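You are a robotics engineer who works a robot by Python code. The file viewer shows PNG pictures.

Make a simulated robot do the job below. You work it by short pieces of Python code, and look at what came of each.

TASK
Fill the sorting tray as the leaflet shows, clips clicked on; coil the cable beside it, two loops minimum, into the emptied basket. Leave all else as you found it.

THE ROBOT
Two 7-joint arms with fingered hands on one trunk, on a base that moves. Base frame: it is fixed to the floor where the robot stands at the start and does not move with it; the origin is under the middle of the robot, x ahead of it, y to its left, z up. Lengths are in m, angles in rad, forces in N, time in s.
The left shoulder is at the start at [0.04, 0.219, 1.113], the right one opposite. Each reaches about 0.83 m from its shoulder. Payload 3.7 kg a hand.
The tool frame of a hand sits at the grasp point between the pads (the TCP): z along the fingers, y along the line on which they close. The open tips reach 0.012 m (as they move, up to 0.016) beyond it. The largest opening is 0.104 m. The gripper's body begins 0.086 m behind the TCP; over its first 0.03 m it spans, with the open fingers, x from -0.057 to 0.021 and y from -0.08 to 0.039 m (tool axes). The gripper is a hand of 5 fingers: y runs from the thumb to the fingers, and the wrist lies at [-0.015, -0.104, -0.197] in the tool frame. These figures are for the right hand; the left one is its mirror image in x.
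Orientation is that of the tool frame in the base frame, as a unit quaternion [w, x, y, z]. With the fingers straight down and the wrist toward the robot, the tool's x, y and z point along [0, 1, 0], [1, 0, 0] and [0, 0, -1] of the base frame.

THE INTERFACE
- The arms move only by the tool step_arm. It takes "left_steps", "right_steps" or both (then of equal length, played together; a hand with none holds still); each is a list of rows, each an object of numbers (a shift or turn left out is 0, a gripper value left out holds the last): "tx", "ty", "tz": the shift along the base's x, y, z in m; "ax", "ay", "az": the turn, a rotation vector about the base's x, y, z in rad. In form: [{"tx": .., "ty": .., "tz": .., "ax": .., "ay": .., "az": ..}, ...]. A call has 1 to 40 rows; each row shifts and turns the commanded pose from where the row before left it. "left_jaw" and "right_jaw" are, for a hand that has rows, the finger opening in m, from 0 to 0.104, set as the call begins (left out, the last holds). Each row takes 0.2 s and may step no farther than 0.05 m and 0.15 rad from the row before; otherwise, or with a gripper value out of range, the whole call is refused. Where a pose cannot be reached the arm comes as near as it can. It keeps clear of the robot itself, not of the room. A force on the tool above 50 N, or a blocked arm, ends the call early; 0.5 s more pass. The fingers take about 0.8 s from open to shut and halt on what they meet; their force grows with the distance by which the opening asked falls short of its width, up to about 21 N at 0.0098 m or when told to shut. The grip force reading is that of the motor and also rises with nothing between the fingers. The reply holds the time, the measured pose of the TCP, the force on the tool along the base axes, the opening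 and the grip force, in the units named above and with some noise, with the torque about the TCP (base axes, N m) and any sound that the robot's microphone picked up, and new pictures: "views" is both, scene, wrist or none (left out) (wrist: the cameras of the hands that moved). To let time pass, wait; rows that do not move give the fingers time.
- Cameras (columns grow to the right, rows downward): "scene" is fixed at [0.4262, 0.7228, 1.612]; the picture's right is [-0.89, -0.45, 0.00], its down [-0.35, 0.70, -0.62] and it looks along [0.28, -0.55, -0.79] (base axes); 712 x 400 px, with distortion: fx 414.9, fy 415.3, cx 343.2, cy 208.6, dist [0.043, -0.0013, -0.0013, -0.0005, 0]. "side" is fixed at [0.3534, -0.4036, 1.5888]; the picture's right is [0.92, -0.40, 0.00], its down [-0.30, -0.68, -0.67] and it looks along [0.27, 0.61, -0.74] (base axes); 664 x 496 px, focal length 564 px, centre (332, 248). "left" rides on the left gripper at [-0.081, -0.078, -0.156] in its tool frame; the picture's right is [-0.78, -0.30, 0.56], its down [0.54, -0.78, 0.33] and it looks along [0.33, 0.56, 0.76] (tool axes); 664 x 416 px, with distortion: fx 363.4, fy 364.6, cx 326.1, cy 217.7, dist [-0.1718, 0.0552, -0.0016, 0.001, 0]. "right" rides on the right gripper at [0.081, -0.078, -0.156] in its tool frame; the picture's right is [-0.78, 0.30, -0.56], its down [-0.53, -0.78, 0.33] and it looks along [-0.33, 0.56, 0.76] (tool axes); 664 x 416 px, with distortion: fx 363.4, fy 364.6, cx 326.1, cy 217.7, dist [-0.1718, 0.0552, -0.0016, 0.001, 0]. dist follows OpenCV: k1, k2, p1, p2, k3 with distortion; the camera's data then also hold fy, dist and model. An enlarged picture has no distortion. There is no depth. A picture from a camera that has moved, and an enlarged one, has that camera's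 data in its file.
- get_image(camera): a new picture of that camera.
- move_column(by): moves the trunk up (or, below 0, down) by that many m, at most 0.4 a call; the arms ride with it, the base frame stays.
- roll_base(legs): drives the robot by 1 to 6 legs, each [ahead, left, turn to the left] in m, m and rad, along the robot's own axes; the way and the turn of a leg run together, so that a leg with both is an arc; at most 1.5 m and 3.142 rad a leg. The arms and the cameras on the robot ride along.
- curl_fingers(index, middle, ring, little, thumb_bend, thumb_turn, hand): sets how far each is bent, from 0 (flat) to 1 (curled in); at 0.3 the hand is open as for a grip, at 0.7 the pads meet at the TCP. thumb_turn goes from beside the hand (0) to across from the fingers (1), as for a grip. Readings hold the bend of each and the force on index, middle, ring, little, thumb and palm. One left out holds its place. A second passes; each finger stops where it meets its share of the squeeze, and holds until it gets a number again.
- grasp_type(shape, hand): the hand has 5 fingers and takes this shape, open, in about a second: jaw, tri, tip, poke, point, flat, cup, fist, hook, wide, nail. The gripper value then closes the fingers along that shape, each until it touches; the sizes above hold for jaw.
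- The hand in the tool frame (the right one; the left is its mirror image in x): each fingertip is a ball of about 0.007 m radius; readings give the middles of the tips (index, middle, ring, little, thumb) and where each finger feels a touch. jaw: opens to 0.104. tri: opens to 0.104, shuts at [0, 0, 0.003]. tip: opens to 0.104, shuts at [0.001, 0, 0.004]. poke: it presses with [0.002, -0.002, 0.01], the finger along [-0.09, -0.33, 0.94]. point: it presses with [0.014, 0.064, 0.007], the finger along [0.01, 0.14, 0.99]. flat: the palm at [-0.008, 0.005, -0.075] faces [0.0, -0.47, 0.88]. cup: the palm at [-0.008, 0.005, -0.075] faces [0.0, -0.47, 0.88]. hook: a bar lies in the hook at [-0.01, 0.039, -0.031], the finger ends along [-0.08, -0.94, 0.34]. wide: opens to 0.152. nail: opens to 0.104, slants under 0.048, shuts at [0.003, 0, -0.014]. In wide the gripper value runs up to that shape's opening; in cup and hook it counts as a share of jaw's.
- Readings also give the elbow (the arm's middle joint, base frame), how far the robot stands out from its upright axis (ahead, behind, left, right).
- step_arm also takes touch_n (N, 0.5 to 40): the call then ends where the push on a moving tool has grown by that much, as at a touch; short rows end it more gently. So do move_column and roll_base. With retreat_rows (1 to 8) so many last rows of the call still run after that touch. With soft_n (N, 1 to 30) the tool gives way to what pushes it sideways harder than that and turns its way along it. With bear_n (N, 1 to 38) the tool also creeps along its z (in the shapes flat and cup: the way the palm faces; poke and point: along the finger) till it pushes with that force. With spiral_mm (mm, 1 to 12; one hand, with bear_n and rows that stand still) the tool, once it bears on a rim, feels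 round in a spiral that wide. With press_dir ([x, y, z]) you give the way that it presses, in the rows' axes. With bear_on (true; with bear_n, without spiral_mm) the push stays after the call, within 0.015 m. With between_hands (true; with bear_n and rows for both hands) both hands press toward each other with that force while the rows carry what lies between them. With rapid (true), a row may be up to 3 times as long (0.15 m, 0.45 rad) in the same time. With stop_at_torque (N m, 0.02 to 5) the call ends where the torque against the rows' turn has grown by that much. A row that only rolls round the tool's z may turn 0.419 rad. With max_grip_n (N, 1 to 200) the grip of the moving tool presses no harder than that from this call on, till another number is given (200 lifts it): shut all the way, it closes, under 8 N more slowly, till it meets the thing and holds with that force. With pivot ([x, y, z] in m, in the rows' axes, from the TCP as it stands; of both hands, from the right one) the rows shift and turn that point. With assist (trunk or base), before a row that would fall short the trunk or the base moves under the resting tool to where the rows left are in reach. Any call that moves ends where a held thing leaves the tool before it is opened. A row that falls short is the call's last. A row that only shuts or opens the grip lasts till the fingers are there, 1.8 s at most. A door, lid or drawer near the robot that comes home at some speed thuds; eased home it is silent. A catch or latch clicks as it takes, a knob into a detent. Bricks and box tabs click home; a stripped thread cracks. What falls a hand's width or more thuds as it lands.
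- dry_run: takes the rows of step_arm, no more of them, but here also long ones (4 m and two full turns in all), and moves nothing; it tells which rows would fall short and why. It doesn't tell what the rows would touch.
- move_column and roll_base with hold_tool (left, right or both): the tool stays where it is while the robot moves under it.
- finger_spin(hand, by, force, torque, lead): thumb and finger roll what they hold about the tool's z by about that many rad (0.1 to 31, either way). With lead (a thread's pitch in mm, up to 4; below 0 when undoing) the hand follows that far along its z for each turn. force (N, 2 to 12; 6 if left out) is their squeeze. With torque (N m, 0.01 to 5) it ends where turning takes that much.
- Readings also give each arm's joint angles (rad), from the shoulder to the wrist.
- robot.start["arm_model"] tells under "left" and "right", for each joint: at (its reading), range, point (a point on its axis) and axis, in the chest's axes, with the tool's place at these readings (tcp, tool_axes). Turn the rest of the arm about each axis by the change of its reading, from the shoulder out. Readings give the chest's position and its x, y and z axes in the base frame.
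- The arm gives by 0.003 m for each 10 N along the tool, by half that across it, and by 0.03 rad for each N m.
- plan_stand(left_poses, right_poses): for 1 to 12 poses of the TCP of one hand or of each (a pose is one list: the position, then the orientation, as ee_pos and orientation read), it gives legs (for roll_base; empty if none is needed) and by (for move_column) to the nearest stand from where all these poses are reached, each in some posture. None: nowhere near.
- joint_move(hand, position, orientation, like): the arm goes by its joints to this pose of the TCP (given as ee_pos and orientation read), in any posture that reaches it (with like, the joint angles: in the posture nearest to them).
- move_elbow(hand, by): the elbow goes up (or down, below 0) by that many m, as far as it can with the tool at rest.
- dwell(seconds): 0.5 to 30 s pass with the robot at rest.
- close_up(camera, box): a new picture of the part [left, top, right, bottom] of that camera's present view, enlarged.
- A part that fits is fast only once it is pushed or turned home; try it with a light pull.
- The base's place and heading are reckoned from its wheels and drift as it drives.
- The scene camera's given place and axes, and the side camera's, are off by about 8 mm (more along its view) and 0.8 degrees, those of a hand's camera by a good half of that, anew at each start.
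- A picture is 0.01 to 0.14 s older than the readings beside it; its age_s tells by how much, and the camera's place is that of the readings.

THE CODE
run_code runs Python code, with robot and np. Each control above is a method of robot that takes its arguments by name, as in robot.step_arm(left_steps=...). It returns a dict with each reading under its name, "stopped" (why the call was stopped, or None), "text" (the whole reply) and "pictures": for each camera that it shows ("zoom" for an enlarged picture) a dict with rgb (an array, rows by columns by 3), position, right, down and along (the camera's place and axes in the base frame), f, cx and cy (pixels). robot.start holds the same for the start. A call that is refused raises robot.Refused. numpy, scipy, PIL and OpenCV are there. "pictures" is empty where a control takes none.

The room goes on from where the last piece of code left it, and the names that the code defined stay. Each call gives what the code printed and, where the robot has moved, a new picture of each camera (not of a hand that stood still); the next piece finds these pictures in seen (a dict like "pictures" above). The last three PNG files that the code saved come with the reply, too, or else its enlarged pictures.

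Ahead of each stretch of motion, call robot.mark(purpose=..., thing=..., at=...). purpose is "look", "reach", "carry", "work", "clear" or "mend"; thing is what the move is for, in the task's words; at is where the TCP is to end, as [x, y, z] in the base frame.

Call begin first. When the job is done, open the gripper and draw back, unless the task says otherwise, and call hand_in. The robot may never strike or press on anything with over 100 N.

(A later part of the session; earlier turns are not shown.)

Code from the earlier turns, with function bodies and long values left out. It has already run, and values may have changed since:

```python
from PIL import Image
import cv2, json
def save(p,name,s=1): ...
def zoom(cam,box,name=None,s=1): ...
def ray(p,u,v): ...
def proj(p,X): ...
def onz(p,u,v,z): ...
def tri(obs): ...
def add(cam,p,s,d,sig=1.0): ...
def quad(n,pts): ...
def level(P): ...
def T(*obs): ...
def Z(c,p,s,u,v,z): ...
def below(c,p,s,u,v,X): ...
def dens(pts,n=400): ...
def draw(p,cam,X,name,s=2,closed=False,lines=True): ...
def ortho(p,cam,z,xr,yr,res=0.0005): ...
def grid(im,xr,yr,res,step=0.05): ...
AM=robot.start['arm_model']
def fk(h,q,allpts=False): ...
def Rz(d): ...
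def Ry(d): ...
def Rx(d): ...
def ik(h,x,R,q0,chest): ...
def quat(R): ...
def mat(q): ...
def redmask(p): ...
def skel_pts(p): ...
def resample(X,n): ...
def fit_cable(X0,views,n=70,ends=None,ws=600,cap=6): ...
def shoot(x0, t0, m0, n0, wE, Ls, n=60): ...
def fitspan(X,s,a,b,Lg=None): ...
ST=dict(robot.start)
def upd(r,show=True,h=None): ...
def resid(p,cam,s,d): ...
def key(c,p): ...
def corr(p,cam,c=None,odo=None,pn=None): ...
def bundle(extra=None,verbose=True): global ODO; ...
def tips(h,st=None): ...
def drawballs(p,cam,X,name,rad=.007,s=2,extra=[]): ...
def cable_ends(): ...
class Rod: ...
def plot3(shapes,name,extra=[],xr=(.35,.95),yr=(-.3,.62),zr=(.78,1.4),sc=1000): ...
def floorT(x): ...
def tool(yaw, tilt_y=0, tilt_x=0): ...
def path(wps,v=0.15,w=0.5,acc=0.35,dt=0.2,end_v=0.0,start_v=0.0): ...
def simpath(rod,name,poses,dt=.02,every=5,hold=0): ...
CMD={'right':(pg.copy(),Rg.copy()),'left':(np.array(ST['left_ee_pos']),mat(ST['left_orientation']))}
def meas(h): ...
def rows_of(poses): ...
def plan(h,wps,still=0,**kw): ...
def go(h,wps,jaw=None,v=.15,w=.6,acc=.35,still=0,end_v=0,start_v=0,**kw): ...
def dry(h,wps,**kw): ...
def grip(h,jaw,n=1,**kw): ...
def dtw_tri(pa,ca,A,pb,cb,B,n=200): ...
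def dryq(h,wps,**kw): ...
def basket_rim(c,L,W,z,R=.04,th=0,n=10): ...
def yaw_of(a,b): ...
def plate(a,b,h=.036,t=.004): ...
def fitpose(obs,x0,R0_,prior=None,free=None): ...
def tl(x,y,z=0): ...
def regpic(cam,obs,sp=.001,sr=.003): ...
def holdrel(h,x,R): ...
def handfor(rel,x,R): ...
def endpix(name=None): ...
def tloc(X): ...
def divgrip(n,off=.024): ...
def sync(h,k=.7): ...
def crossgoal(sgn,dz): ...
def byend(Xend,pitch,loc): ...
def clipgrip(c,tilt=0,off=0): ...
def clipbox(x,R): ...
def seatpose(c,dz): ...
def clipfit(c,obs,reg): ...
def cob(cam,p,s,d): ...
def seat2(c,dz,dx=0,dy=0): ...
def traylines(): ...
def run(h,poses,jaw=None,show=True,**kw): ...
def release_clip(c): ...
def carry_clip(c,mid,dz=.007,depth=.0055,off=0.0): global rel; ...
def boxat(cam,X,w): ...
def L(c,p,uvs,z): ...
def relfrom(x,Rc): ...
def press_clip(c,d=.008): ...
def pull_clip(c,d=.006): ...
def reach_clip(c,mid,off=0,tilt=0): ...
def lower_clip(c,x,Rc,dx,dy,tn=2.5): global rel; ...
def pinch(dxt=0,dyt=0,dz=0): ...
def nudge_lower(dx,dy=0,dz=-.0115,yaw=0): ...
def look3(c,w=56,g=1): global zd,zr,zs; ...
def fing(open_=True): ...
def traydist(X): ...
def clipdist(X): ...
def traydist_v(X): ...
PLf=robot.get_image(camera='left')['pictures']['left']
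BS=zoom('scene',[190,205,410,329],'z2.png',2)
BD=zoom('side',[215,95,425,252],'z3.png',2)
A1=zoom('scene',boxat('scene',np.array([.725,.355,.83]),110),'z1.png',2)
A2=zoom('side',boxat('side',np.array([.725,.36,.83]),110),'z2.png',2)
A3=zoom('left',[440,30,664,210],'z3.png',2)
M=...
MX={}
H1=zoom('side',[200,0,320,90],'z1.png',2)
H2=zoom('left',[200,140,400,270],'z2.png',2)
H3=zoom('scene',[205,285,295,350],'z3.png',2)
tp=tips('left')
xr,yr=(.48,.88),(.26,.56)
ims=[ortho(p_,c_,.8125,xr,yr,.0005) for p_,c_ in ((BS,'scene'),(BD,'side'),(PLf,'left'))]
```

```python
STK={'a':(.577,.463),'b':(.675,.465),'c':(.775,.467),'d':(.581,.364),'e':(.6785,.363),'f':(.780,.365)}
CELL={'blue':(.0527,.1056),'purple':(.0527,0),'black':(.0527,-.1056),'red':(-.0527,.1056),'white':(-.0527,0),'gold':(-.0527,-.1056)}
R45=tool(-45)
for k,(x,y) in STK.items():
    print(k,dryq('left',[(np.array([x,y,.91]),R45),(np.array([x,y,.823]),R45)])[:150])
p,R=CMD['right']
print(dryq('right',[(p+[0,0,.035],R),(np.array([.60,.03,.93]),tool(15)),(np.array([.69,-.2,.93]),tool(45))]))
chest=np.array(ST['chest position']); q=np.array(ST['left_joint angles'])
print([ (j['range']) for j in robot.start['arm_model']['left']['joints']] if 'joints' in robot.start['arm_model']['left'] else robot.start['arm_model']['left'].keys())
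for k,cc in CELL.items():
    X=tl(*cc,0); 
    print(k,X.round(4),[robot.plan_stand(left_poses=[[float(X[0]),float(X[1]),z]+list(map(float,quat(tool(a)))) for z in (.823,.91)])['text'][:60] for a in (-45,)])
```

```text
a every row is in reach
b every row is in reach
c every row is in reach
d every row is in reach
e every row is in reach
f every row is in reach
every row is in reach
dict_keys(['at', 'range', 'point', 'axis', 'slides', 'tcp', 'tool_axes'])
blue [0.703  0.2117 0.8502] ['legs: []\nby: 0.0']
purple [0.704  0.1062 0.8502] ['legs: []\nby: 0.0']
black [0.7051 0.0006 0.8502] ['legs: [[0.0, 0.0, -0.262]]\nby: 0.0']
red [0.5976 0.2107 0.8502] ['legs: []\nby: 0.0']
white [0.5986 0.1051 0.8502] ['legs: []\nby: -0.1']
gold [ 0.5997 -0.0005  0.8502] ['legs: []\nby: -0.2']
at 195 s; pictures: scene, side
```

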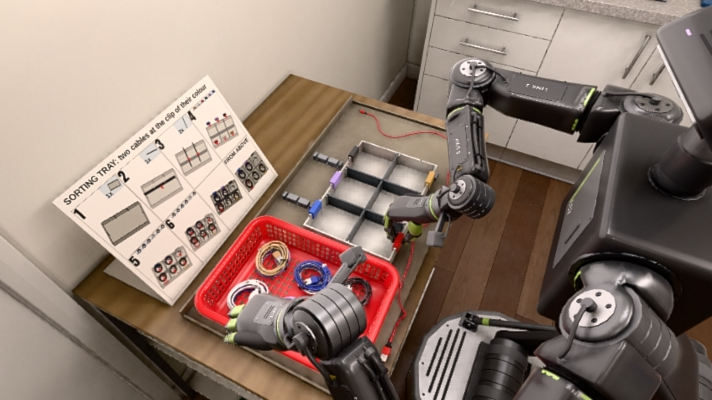

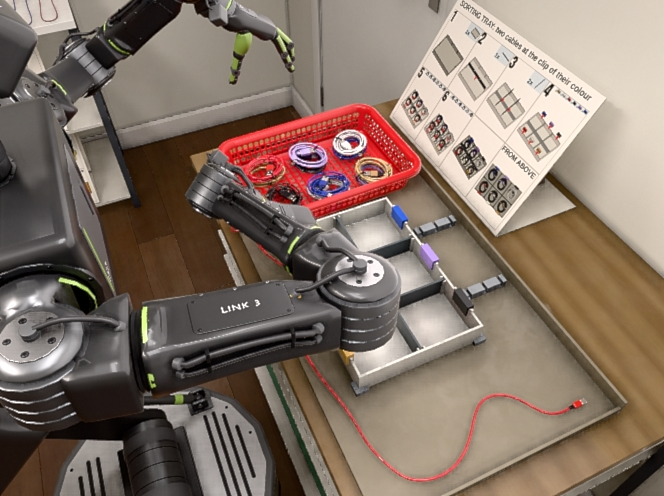

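```python
print(np.round(AM['left']['range'],2).tolist()); print(chest, ST['trunk travel left (down, up)'])
for k,cc in list(CELL.items()):
    X=tl(*cc,0)
    for z in (.823,.90):
        qq,e,el=ik('left',[X[0],X[1],z],R45,q,chest); print(k,z,np.round(qq,2),round(e,4),np.round(el,2))
for k,(x,y) in STK.items():
    qq,e,el=ik('left',[x,y,.823],R45,q,chest); print(k,np.round(qq,2),round(e,4),np.round(el,2))
qr=np.array(ST['right_joint angles'])
for k,(x,y) in STK.items():
    qq,e,el=ik('right',[x,y,.823],tool(45),qr,chest); print('R',k,np.round(qq,2),round(e,4),np.round(el,2))
for k,cc in list(CELL.items()):
    X=tl(*cc,0); qq,e,el=ik('right',[X[0],X[1],.823],tool(45),qr,chest); print('R',k,np.round(qq,2),round(e,4),np.round(el,2))
```

```text
[[-1.15, 2.97], [-0.4, 2.57], [-2.57, 2.57], [0.03, 2.51], [-2.86, 2.86], [-2.01, 2.01], [-3.0, 3.0]]
[0.1684 0.1721 1.1114] [-0.348, 0.123]
blue 0.823 [ 1.03  0.49 -1.1   1.61  0.98 -1.13  0.19] 0.0 [0.46 0.52 0.97]
blue 0.9 [ 1.26  0.53 -1.18  1.65  1.15 -1.18  0.27] 0.0 [0.48 0.53 1.03]
purple 0.823 [ 1.13  0.22 -1.24  1.43  0.9  -1.11  0.35] 0.0 [0.49 0.44 0.99]
purple 0.9 [ 1.34  0.25 -1.29  1.48  1.07 -1.17  0.42] 0.0 [0.51 0.45 1.05]
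black 0.823 [ 1.24 -0.08 -1.37  1.11  0.92 -1.02  0.43] 0.0 [0.51 0.34 1.01]
black 0.9 [ 1.42 -0.07 -1.38  1.16  1.07 -1.1   0.47] 0.0 [0.52 0.35 1.07]
red 0.823 [ 0.96  0.64 -1.18  2.04  0.84 -1.21  0.5 ] 0.0 [0.43 0.56 0.97]
red 0.9 [ 1.28  0.67 -1.28  2.09  1.06 -1.23  0.61] 0.0 [0.46 0.57 1.04]
white 0.823 [ 1.1   0.33 -1.35  1.87  0.75 -1.24  0.69] 0.0 [0.48 0.47 0.98]
white 0.9 [ 1.39  0.35 -1.42  1.91  0.98 -1.24  0.8 ] 0.0 [0.51 0.48 1.06]
gold 0.823 [ 1.19  0.01 -1.45  1.57  0.74 -1.2   0.79] 0.0 [0.5  0.37 1.  ]
gold 0.9 [ 1.44  0.02 -1.49  1.62  0.97 -1.22  0.87] 0.0 [0.52 0.38 1.07]
a [ 0.25  1.21 -0.35  2.03  1.39 -1.03 -0.27] 0.0 [0.25 0.68 1.  ]
b [ 0.7   0.99 -0.65  1.64  1.39 -1.13 -0.41] 0.0 [0.34 0.65 0.98]
c [ 0.98  0.71 -0.74  1.12  1.37 -1.19 -0.65] 0.0 [0.42 0.59 0.99]
d [ 0.59  1.04 -0.73  2.14  1.11 -1.1   0.09] 0.0 [0.32 0.66 0.98]
e [ 0.83  0.84 -0.85  1.75  1.2  -1.12 -0.11] 0.0 [0.38 0.62 0.97]
f [ 1.02  0.59 -0.86  1.23  1.25 -1.14 -0.39] 0.0 [0.45 0.55 0.98]
R a [ 1.23 -0.38 -1.52  1.15  0.75 -1.13  0.82] 0.0 [0.48 0.09 1.02]
R b [ 1.33 -0.38 -1.52  0.63  1.04 -0.9   0.46] 0.0918 [0.49 0.09 1.04]
R c [ 1.36 -0.36 -1.67  0.35  1.39 -0.79  0.19] 0.2541 [0.49 0.09 1.05]
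R d [ 1.23 -0.05 -1.52  1.56  0.75 -1.2   0.88] 0.0 [ 0.51 -0.01  1.01]
R e [ 1.26 -0.11 -1.44  1.17  0.9  -1.03  0.55] 0.0 [0.51 0.01 1.02]
R f [ 1.36 -0.38 -1.34  0.21  1.31 -0.82 -0.15] 0.0674 [0.49 0.09 1.06]
R blue [ 1.22  0.32 -1.37  1.49  1.   -1.02  0.4 ] 0.0 [ 0.5  -0.13  1.01]
R purple [ 1.2   0.6  -1.33  1.62  1.12 -0.97  0.24] 0.0 [ 0.46 -0.21  1.02]
R black [ 1.16  0.84 -1.29  1.64  1.32 -0.92 -0.03] 0.0 [ 0.42 -0.27  1.03]
R red [ 1.19  0.43 -1.46  1.92  0.81 -1.15  0.75] 0.0 [ 0.48 -0.16  1.01]
R white [ 1.14  0.76 -1.38  2.06  0.92 -1.05  0.56] 0.0 [ 0.43 -0.25  1.01]
R gold [ 1.09  1.07 -1.32  2.08  1.14 -0.9   0.25] 0.0 [ 0.36 -0.32  1.04]
at 195 s; pictures: none, as the robot has not moved
```

```python
def run2(pl,pr,jl=None,jr=None,show=True,**kw):
    n=max(len(pl),len(pr)); pl=list(pl)+[pl[-1]]*(n-len(pl)); pr=list(pr)+[pr[-1]]*(n-len(pr))
    rl,rr=rows_of(pl),rows_of(pr)
    for k in range(0,len(rl),40):
        a=dict(left_steps=rl[k:k+40],right_steps=rr[k:k+40])
        if k==0 and jl is not None: a['left_jaw']=jl
        if k==0 and jr is not None: a['right_jaw']=jr
        r=upd(robot.step_arm(**a,**kw),show=show)
        if r.get('stopped'):
            CMD['left']=meas('left'); CMD['right']=meas('right'); return r
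    CMD['left']=(np.array(pl[-1][0]),pl[-1][1]); CMD['right']=(np.array(pr[-1][0]),pr[-1][1])
    for h in ('left','right'): print(h,'err mm',np.round((meas(h)[0]-CMD[h][0])*1000,1))
    return r
release_clip('red')
robot.mark(purpose='reach',thing='first red coiled cable',at=[.577,.463,.834])
r=upd(robot.grasp_type(shape='tip',hand='left'),h='left'); print(ST['left_fingertips'])
p,R=CMD['right']
pr=plan('right',[(p+[0,0,.035],R),(np.array([.60,.03,.93]),tool(15)),(np.array([.69,-.2,.93]),tool(45))],v=.2,w=.6,acc=.3)
pl=plan('left',[(np.array([.590,.485,.935]),tool(-35)),(np.array([.577,.463,.885]),R45)],v=.12,w=.45,acc=.2,still=1)
pl=[pl[0]]*max(0,len(pr)-len(pl)+1)+pl
r=run2(pl,pr,jl=.096)
print(ST['left_fingertips'])
PLh=robot.get_image(camera='left')['pictures']['left']; drawballs(PLh,'left',tips('left'),'z1.png')
```

```text
right t 196.1 pos [0.544, 0.2037, 0.8576] rpy [ 0.4 -1.9 -4.6] F [0.5, -0.3, 0.3] M [0.03, -0.01, 0.03] gap 0.0223 g 0.1 [0.0, 0.0, 0.0, 0.0, 0.0, 0.0] q [ 1.5   0.17 -1.72  2.11  0.81 -1.76  2.01]
  | right joints allow a turn about the tool's z of: [1.047, -1.396]
   err mm [-0.2  0.   0.5] deg [-0.13  0.1  -0.08]
left t 197.0 pos [0.6216, 0.556, 0.9903] rpy [-0.1  0.1 -0.1] F [0.7, 0.4, -0.3] M [-0.03, 0.01, 0.0] gap 0.1033 g 0.1 [0.0, 0.0, 0.0, 0.0, 0.1, 0.1] q [ 0.64  1.14 -0.12  1.99  1.13 -1.64  0.43]
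[[-0.0006, 0.0585, 0.0034], [0.0085, -0.0035, -0.045], [0.0249, -0.0069, -0.0518], [0.0373, -0.0094, -0.057], [-0.0001, -0.059, 0.0021]]
left t 201.3 pos [0.5771, 0.4633, 0.8863] rpy [ -0.   -0.1 -44.8] F [0.3, 0.1, 0.6] M [0.02, 0.02, -0.01] gap 0.0956 g 0.2 [0.1, 0.1, 0.0, 0.1, 0.0, 0.0] q [ 0.28  1.05 -0.06  2.07  1.38 -1.39 -0.25]
right t 201.3 pos [0.6914, -0.2002, 0.9296] rpy [ 0.1 -0.1 45. ] F [-0.3, 1.6, 0.0] M [0.0, 0.01, -0.01] gap 0.0223 g 0.0 [0.1, 0.0, 0.1, 0.1, 0.0, 0.0] q [ 1.55  1.2  -1.48  1.46  1.91 -1.08 -0.61]
  | left joints allow a turn about the tool's z of: [3.142, -2.618]
  | right joints allow a turn about the tool's z of: [3.84, -1.396]
left err mm [0.1 0.3 1.3]
right err mm [ 1.4 -0.2 -0.4]
[[-0.0011, 0.0538, 0.0038], [0.009, -0.0046, -0.047], [0.0253, -0.0072, -0.056], [0.0369, -0.0084, -0.0621], [0.0002, -0.0568, 0.0026]]
at 201 s; pictures: scene, right, left, side, z1.png
```

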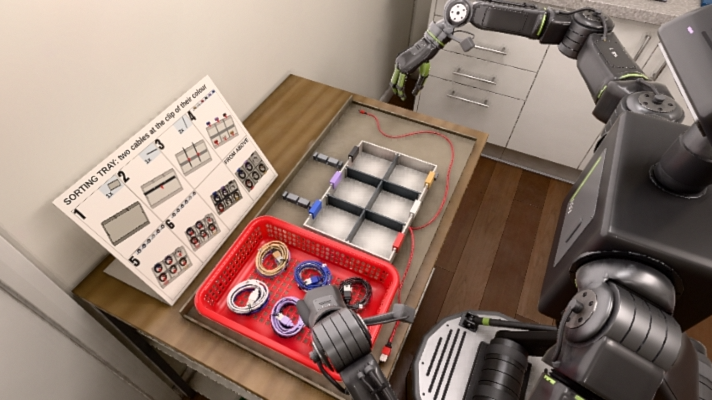

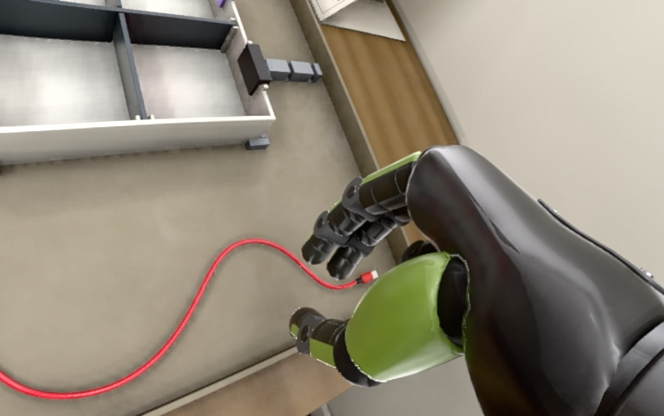

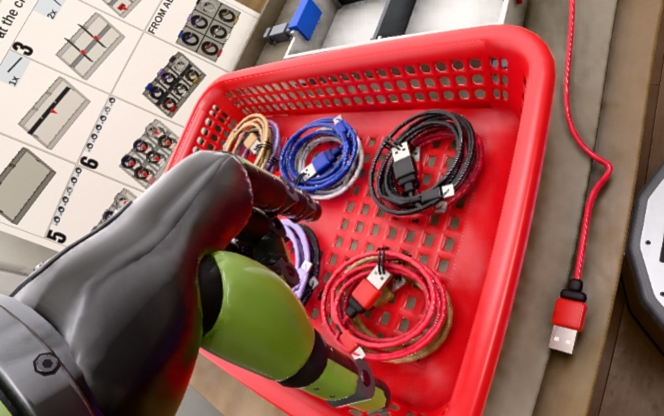

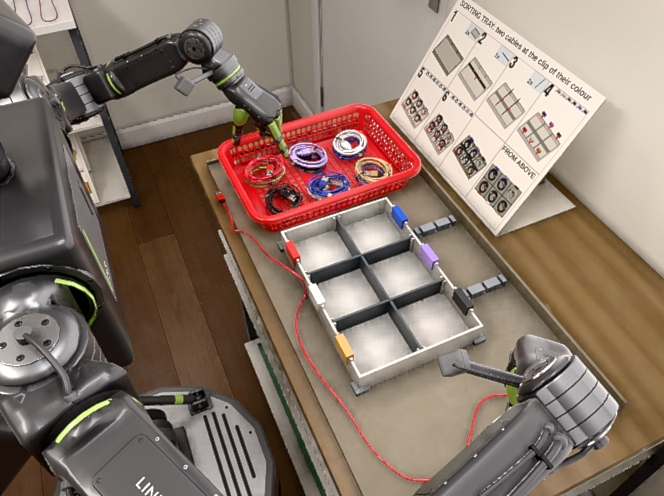

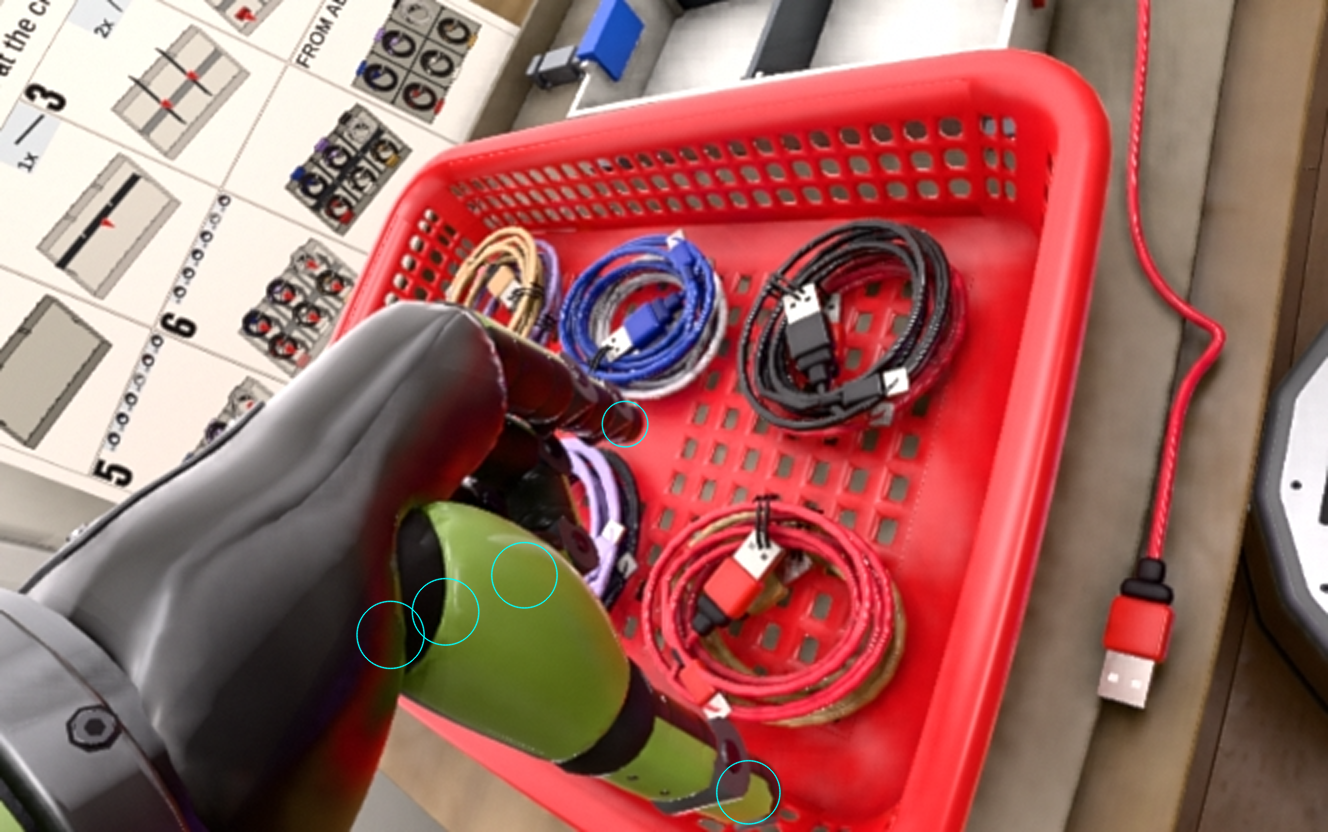

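```python
for k,cc in CELL.items():
    X=tl(*cc,0)
    print(k,dryq('left',[(np.array([.6,.4,.91]),R45),(np.array([X[0],X[1],.90]),R45),(np.array([X[0],X[1],.823]),R45)])[:250])
def ell(cx,cy,a,b,th,z,n=60):
    t=np.linspace(0,2*np.pi,n); return np.stack([a*np.cos(t),b*np.sin(t),0*t],1)@Rz(th).T+[cx,cy,z]
COIL={'a':[.577,.463,.041,.034,0],'b':[.675,.465,.0405,.0375,-70],'c':[.775,.467,.039,.037,45],'d':[.581,.364,.042,.036,90],'e':[.6785,.363,.040,.035,0],'f':[.780,.365,.0435,.036,-70]}
def orthov(p,cam,z,xr,yr,res,lines):
    im=ortho(p,cam,z,xr,yr,res).copy()
    for X in lines:
        uv=np.stack([(yr[1]-X[:,1])/res,(xr[1]-X[:,0])/res],1); cv2.polylines(im,[np.round(uv*16).astype(np.int32)],False,(0,255,0),1,cv2.LINE_AA,4)
    return im
BS=zoom('scene',[195,210,405,370]); BD=zoom('side',[235,115,405,225])
tp=tips('left'); drawballs(BD,'side',tp[[0,4]],'z2.png')
xr,yr=(.52,.83),(.31,.52); Ls=[ell(*v,.83) for v in COIL.values()]
Image.fromarray(np.hstack([orthov(p_,c_,.830,xr,yr,.00035,Ls) for p_,c_ in ((BS,'scene'),(BD,'side'),(PLh,'left'))])).save('z1.png')
```

```text
blue every row is in reach
purple every row is in reach
black every row is in reach
red every row is in reach
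white every row is in reach
gold every row is in reach
at 201 s; pictures: scene, side, z2.png, z1.png
```

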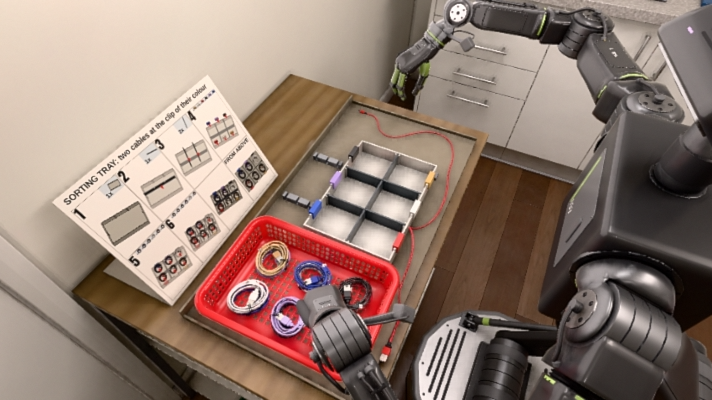

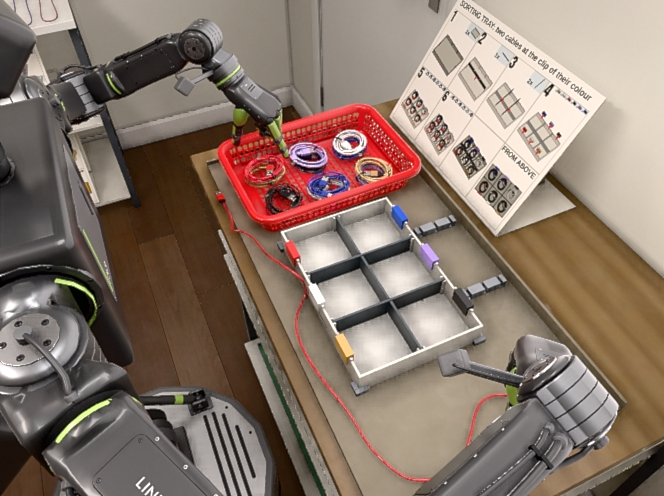

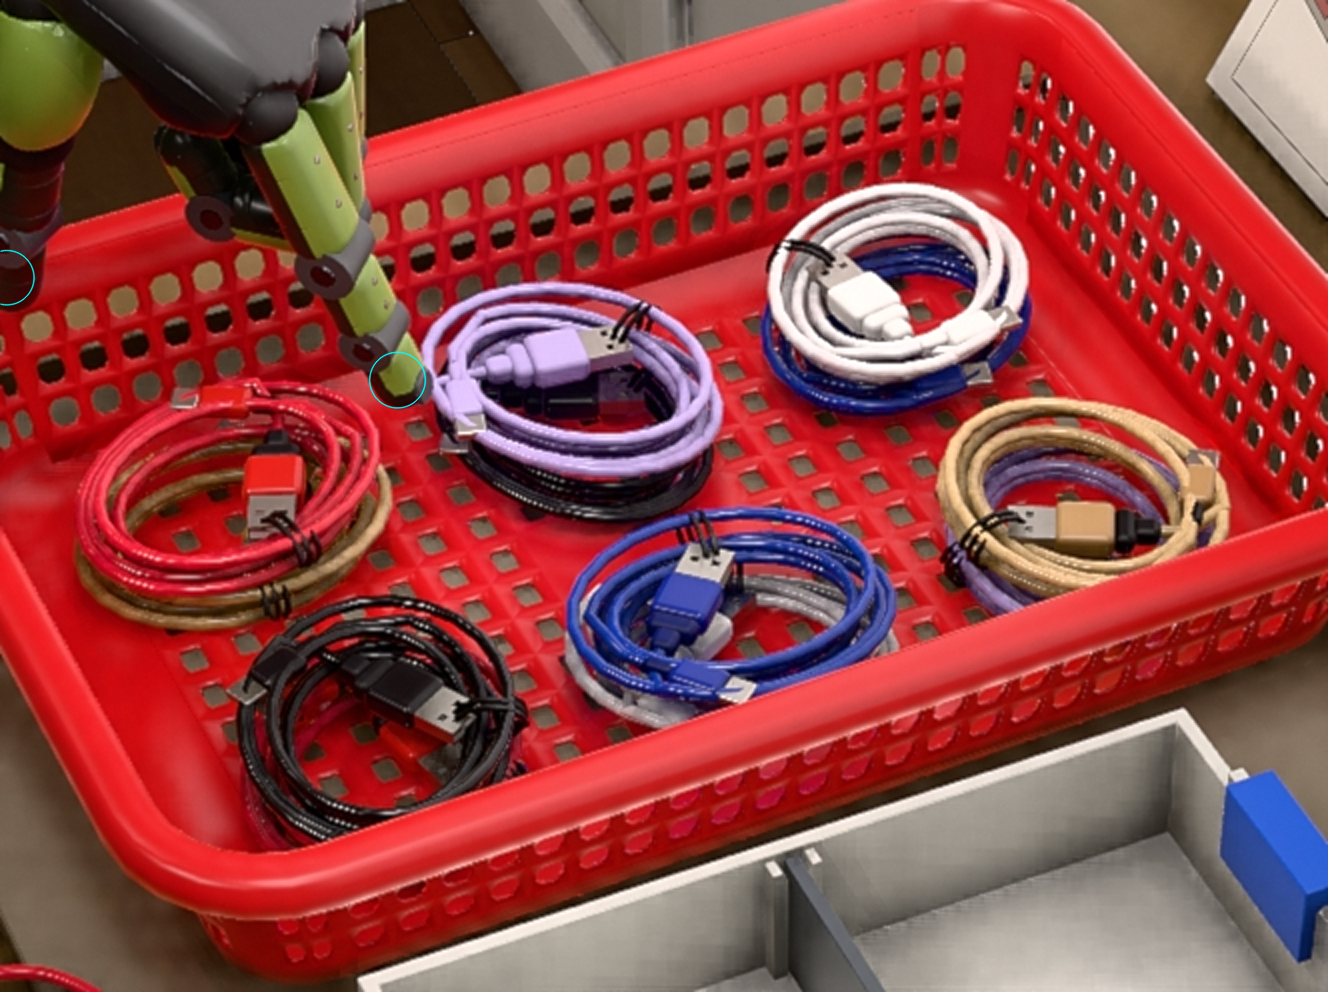

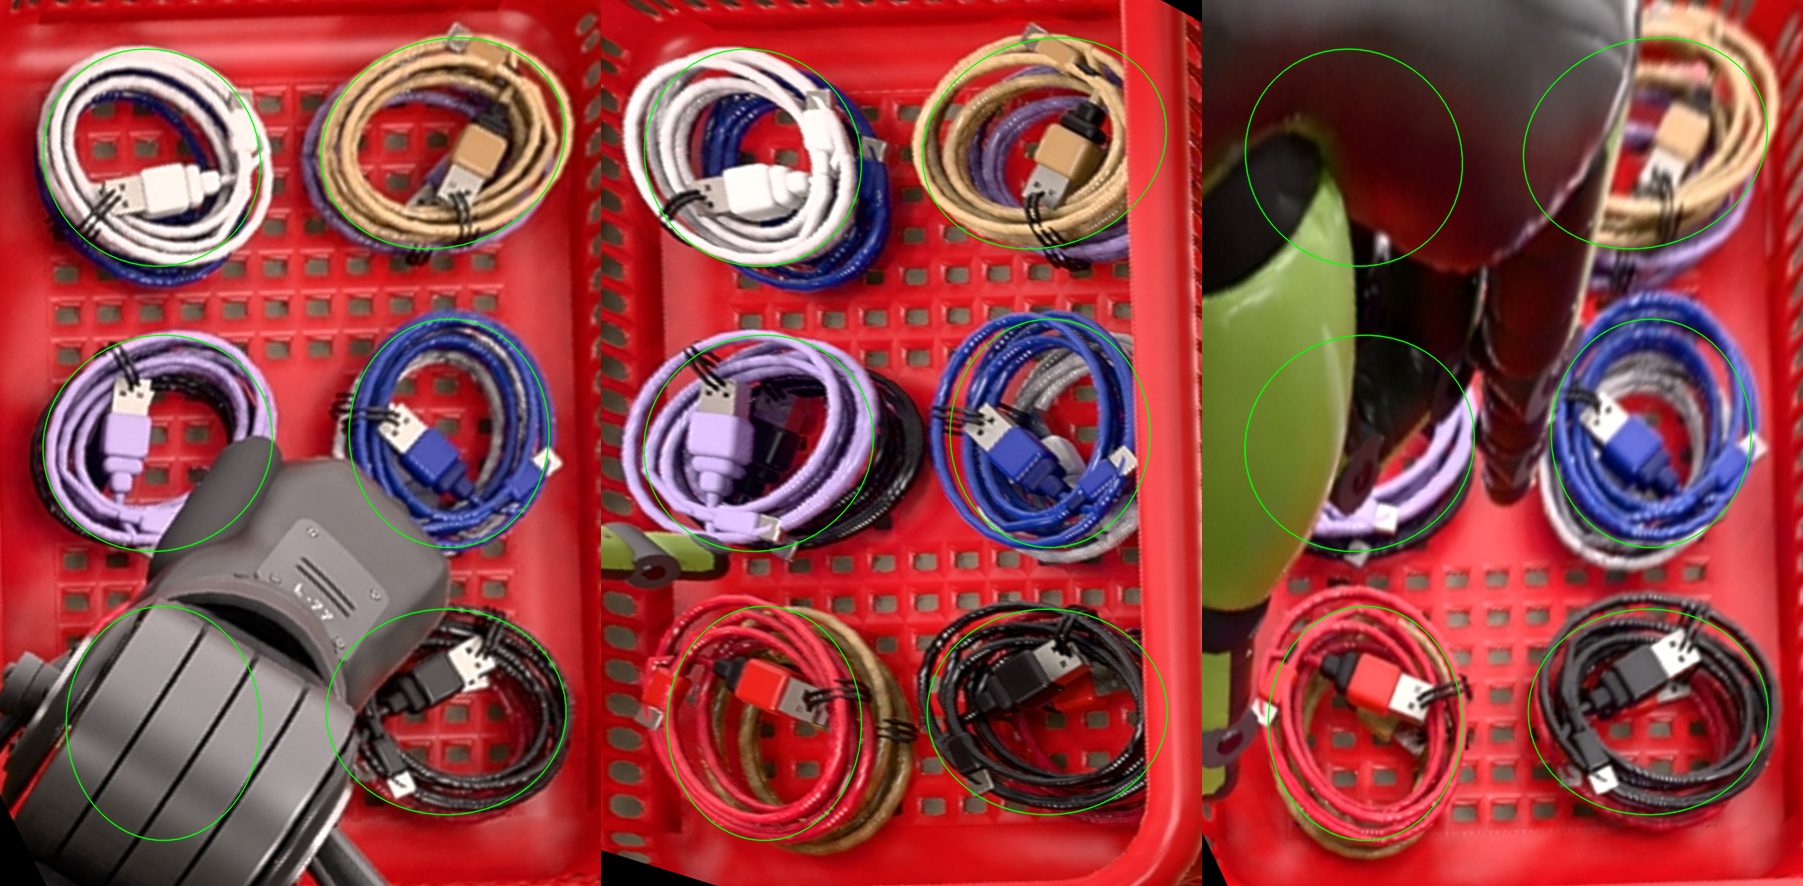

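```python
COIL['a'][:2]=[.579,.4648]
robot.mark(purpose='reach',thing='first red coiled cable',at=[.579,.465,.834])
r=go('left',[(np.array([.5795,.4643,.86]),R45),(np.array([.5795,.4643,.8335]),R45)],v=.05,acc=.15,touch_n=3)
PLg=robot.get_image(camera='left')['pictures']['left']; drawballs(PLg,'left',tips('left')[[0,4]],'z1.png',extra=[ell(*COIL['a'],.83)])
BD=zoom('side',[225,135,315,200]); drawballs(BD,'side',tips('left')[[0,4]],'z2.png',extra=[ell(*COIL['a'],.83)])
```

```text
left t 203.9 pos [0.5792, 0.4638, 0.8344] rpy [ -0.   -0.1 -44.8] F [0.7, -0.1, 0.5] M [0.0, -0.04, 0.02] gap 0.0956 g 0.2 [0.0, 0.0, 0.1, 0.1, 0.0, 0.0] q [ 0.17  1.   -0.07  2.03  1.3  -1.3  -0.33]
  | left joints allow a turn about the tool's z of: [3.142, -1.571]
   err mm [-0.3 -0.5  0.9] deg [-0.11 -0.04  0.18]
at 204 s; pictures: scene, left, side, z1.png, z2.png
```

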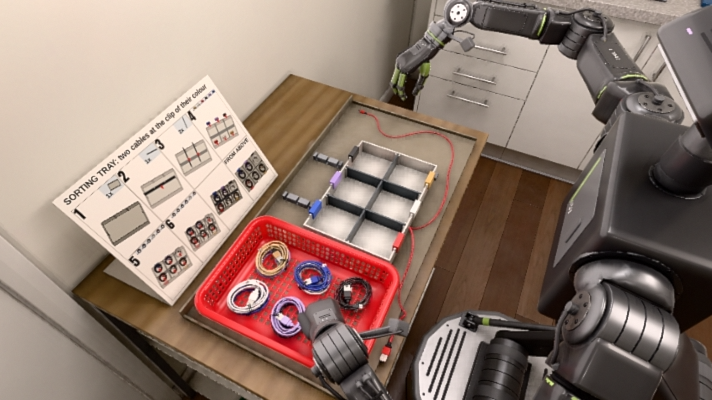

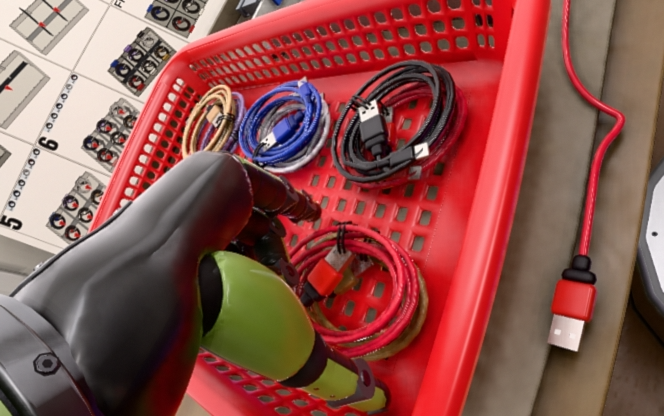

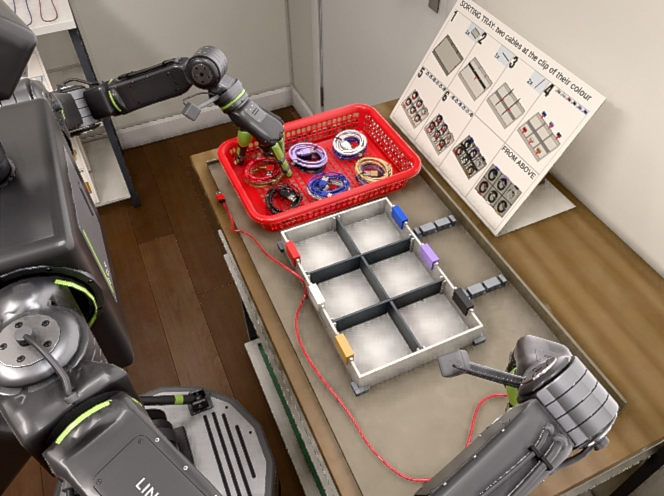

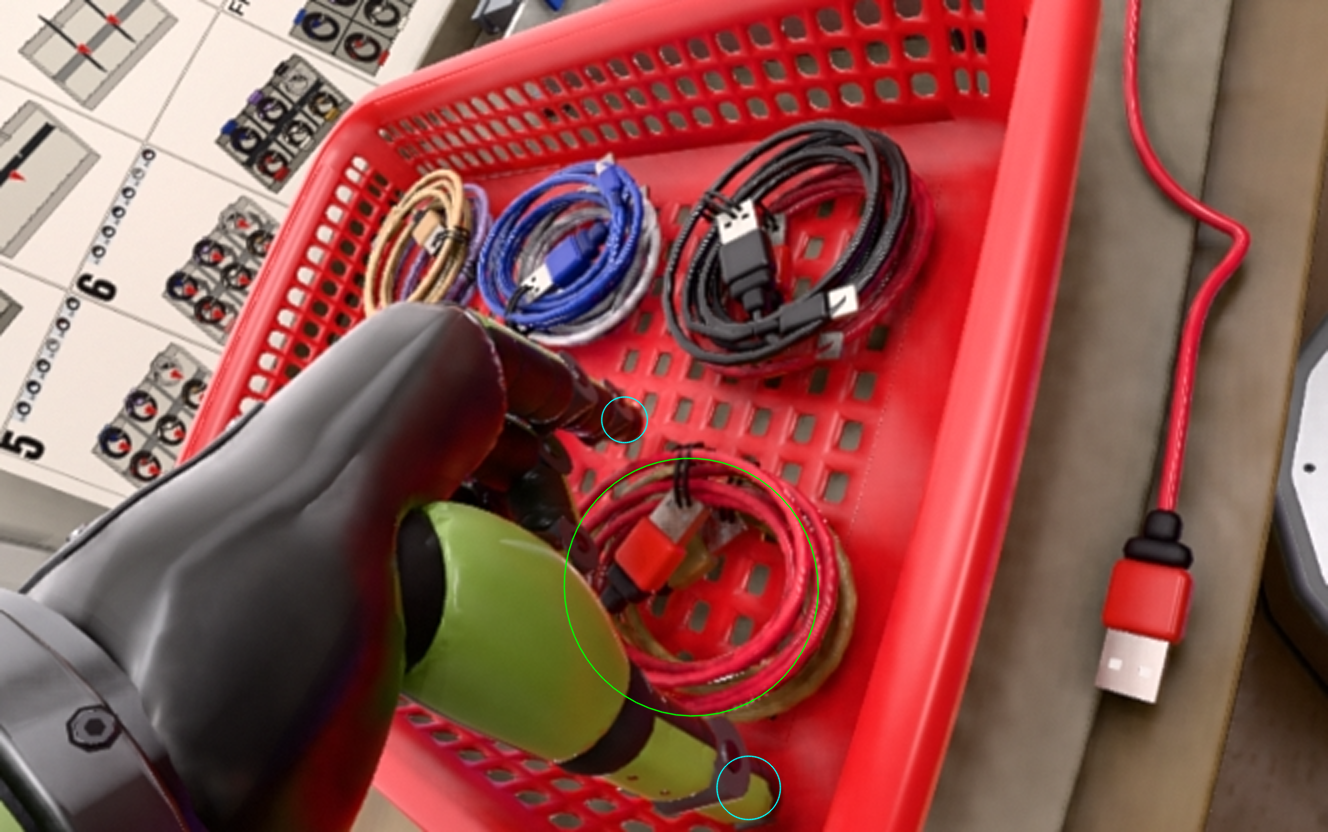

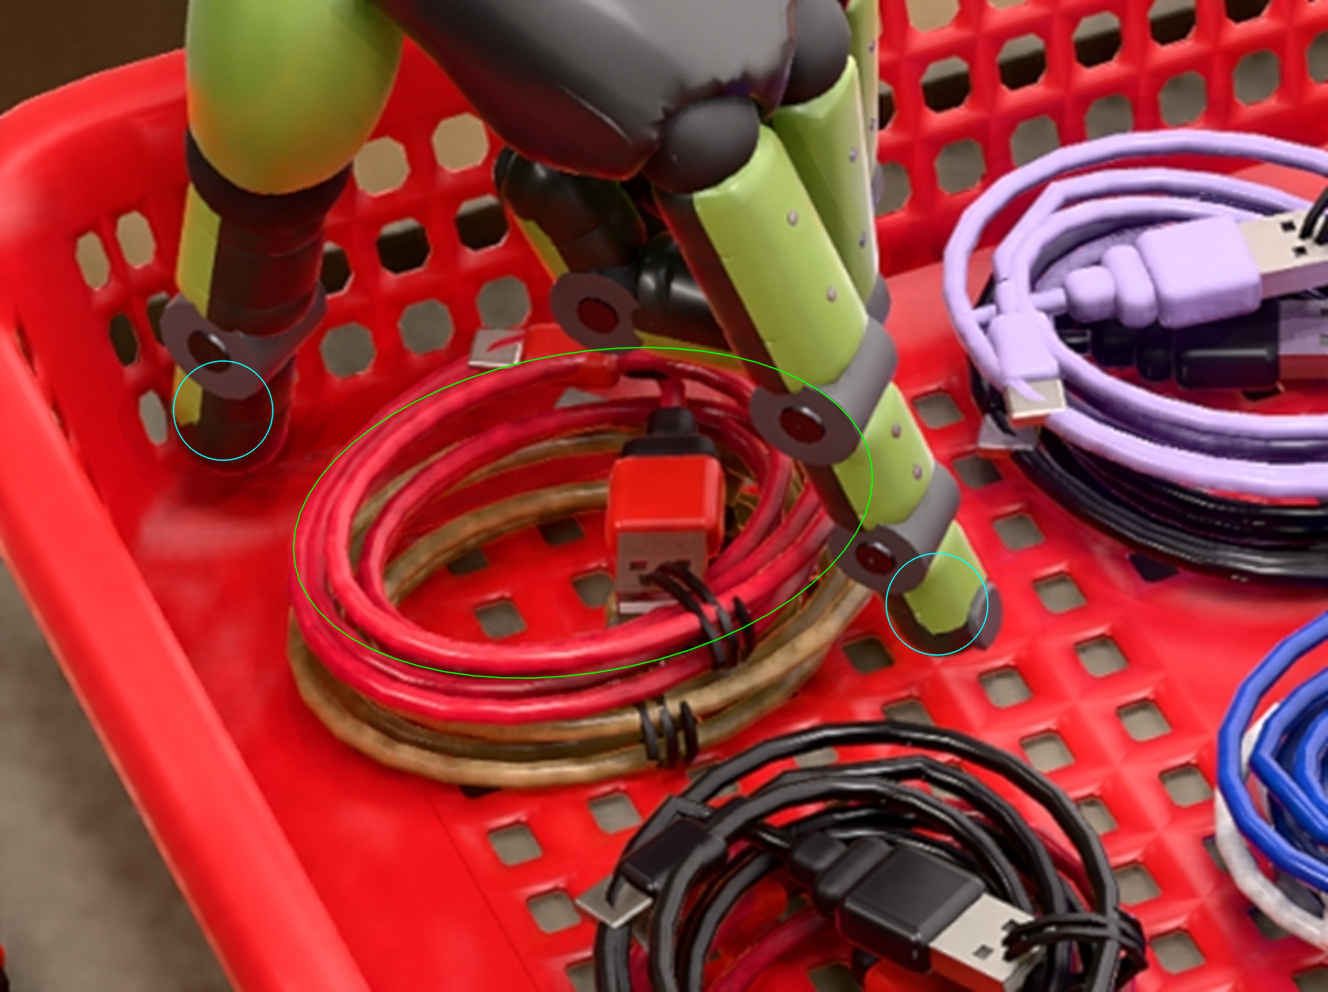

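```python
BS2=zoom('scene',[195,210,405,370]); BD2=zoom('side',[235,115,405,225])
a=np.asarray(BS['rgb']).astype(float); b=np.asarray(BS2['rgb']).astype(float)
Image.fromarray(np.clip(128+(b-a),0,255).astype(np.uint8)).resize((a.shape[1]*2,a.shape[0]*2)).save('z2.png')
Ls=[ell(*v,.83) for v in COIL.values()]
Image.fromarray(np.hstack([orthov(p_,c_,.830,xr,yr,.00035,Ls) for p_,c_ in ((BS2,'scene'),(BD2,'side'),(PLg,'left'))])).save('z1.png')
```

```text
at 204 s; pictures: z2.png, z1.png
```

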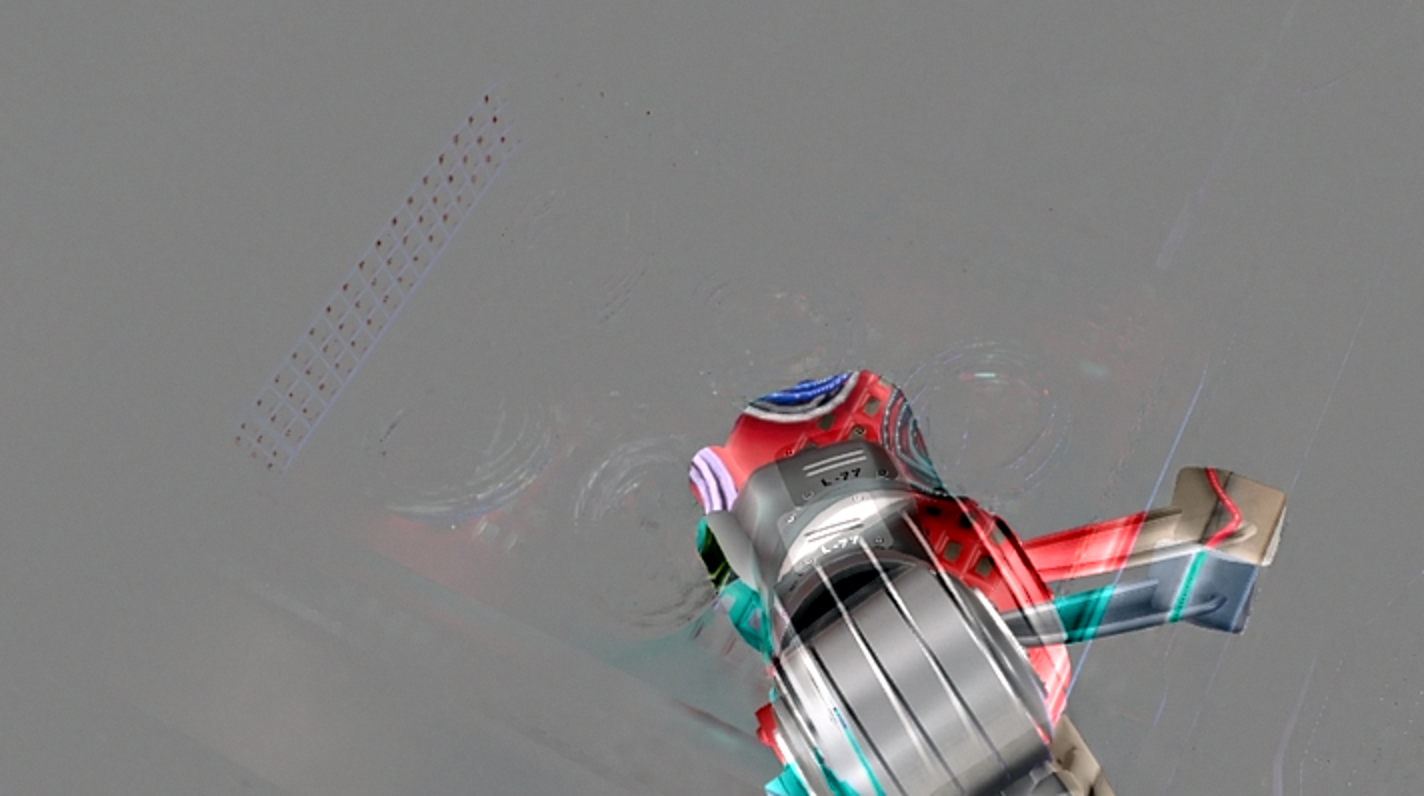

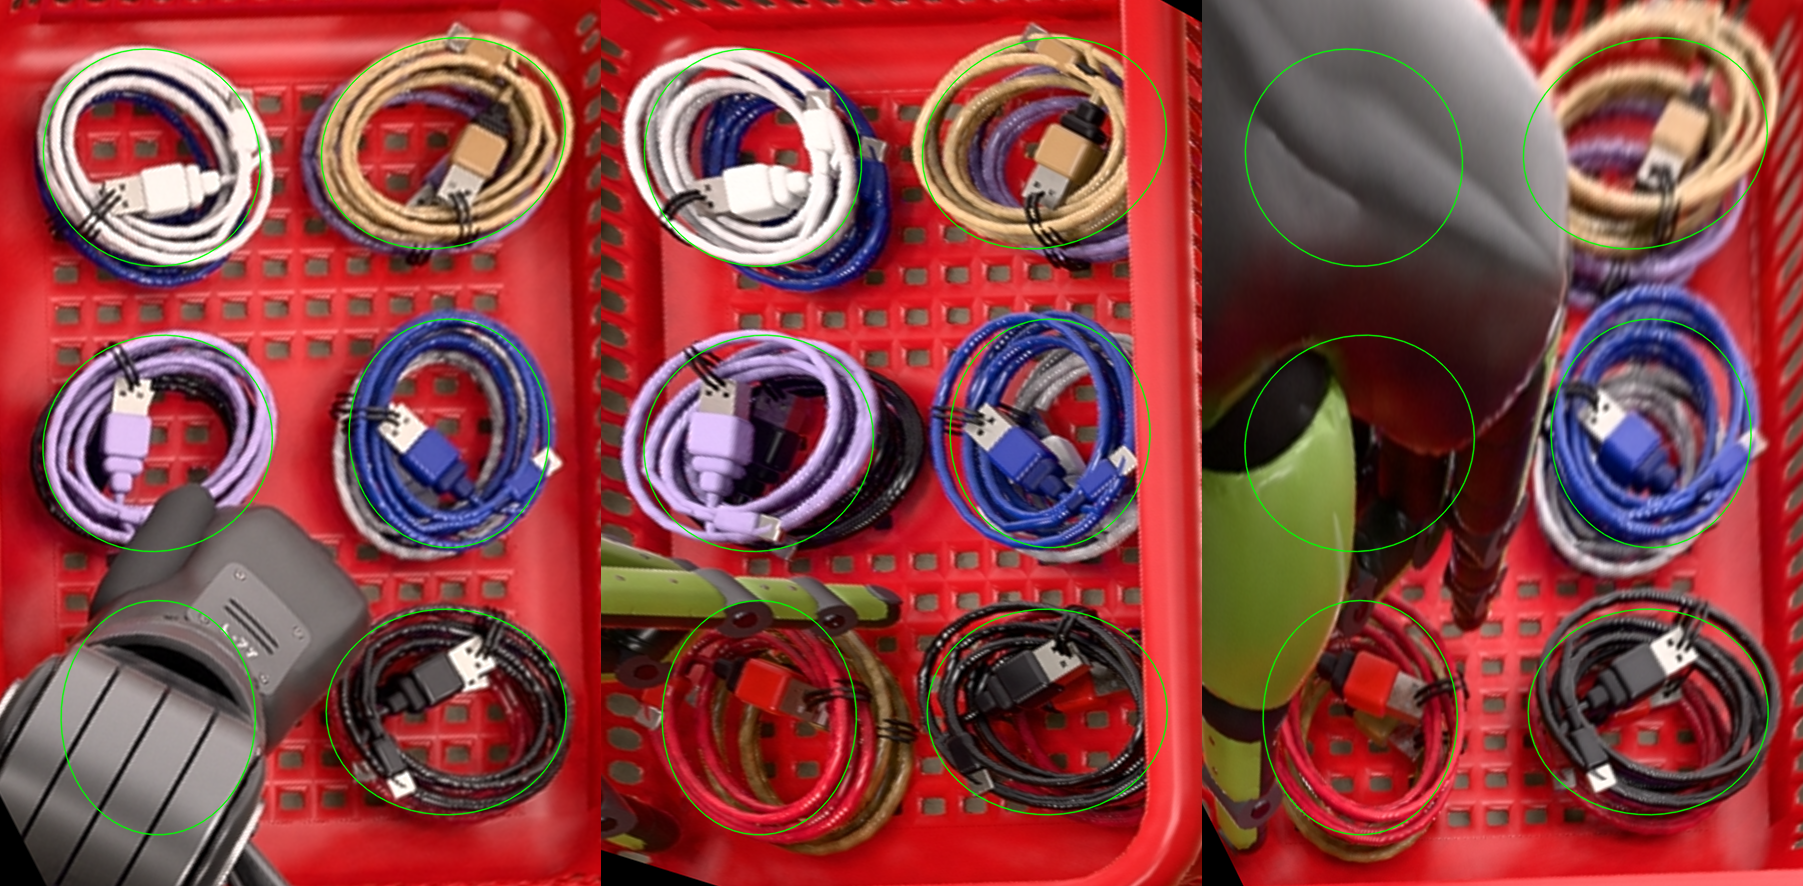

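```python
p,R=CMD['left']; p2=p+[-.0005,-.002,0]
r=run('left',[(p,R),(p*.5+p2*.5,R),(p2,R),(p2,R),(p2,R)],jaw=0.0,max_grip_n=7)
print(ST['left_fingertips'],ST.get('left_touch'))
BD=zoom('side',[225,135,315,200]); drawballs(BD,'side',tips('left')[[0,4]],'z2.png')
```

```text
left t 205.2 pos [0.5787, 0.4617, 0.8343] rpy [ -0.   -0.1 -44.8] F [0.6, 1.0, 0.4] M [0.02, 0.05, 0.0] gap 0.0809 g 0.0 [0.0, 0.0, 0.0, 0.0, 0.2, 0.0] q [ 0.17  1.   -0.08  2.04  1.3  -1.3  -0.32]
  | left joints allow a turn about the tool's z of: [3.142, -1.571]
   err mm [-0.3 -0.6  0.8] deg [-0.11 -0.04  0.18]
[[0.0002, 0.0537, 0.0044], [0.009, -0.0046, -0.047], [0.0253, -0.0072, -0.056], [0.0369, -0.0084, -0.0621], [-0.0005, -0.0398, 0.0031]] None
at 205 s; pictures: scene, left, side, z2.png
```

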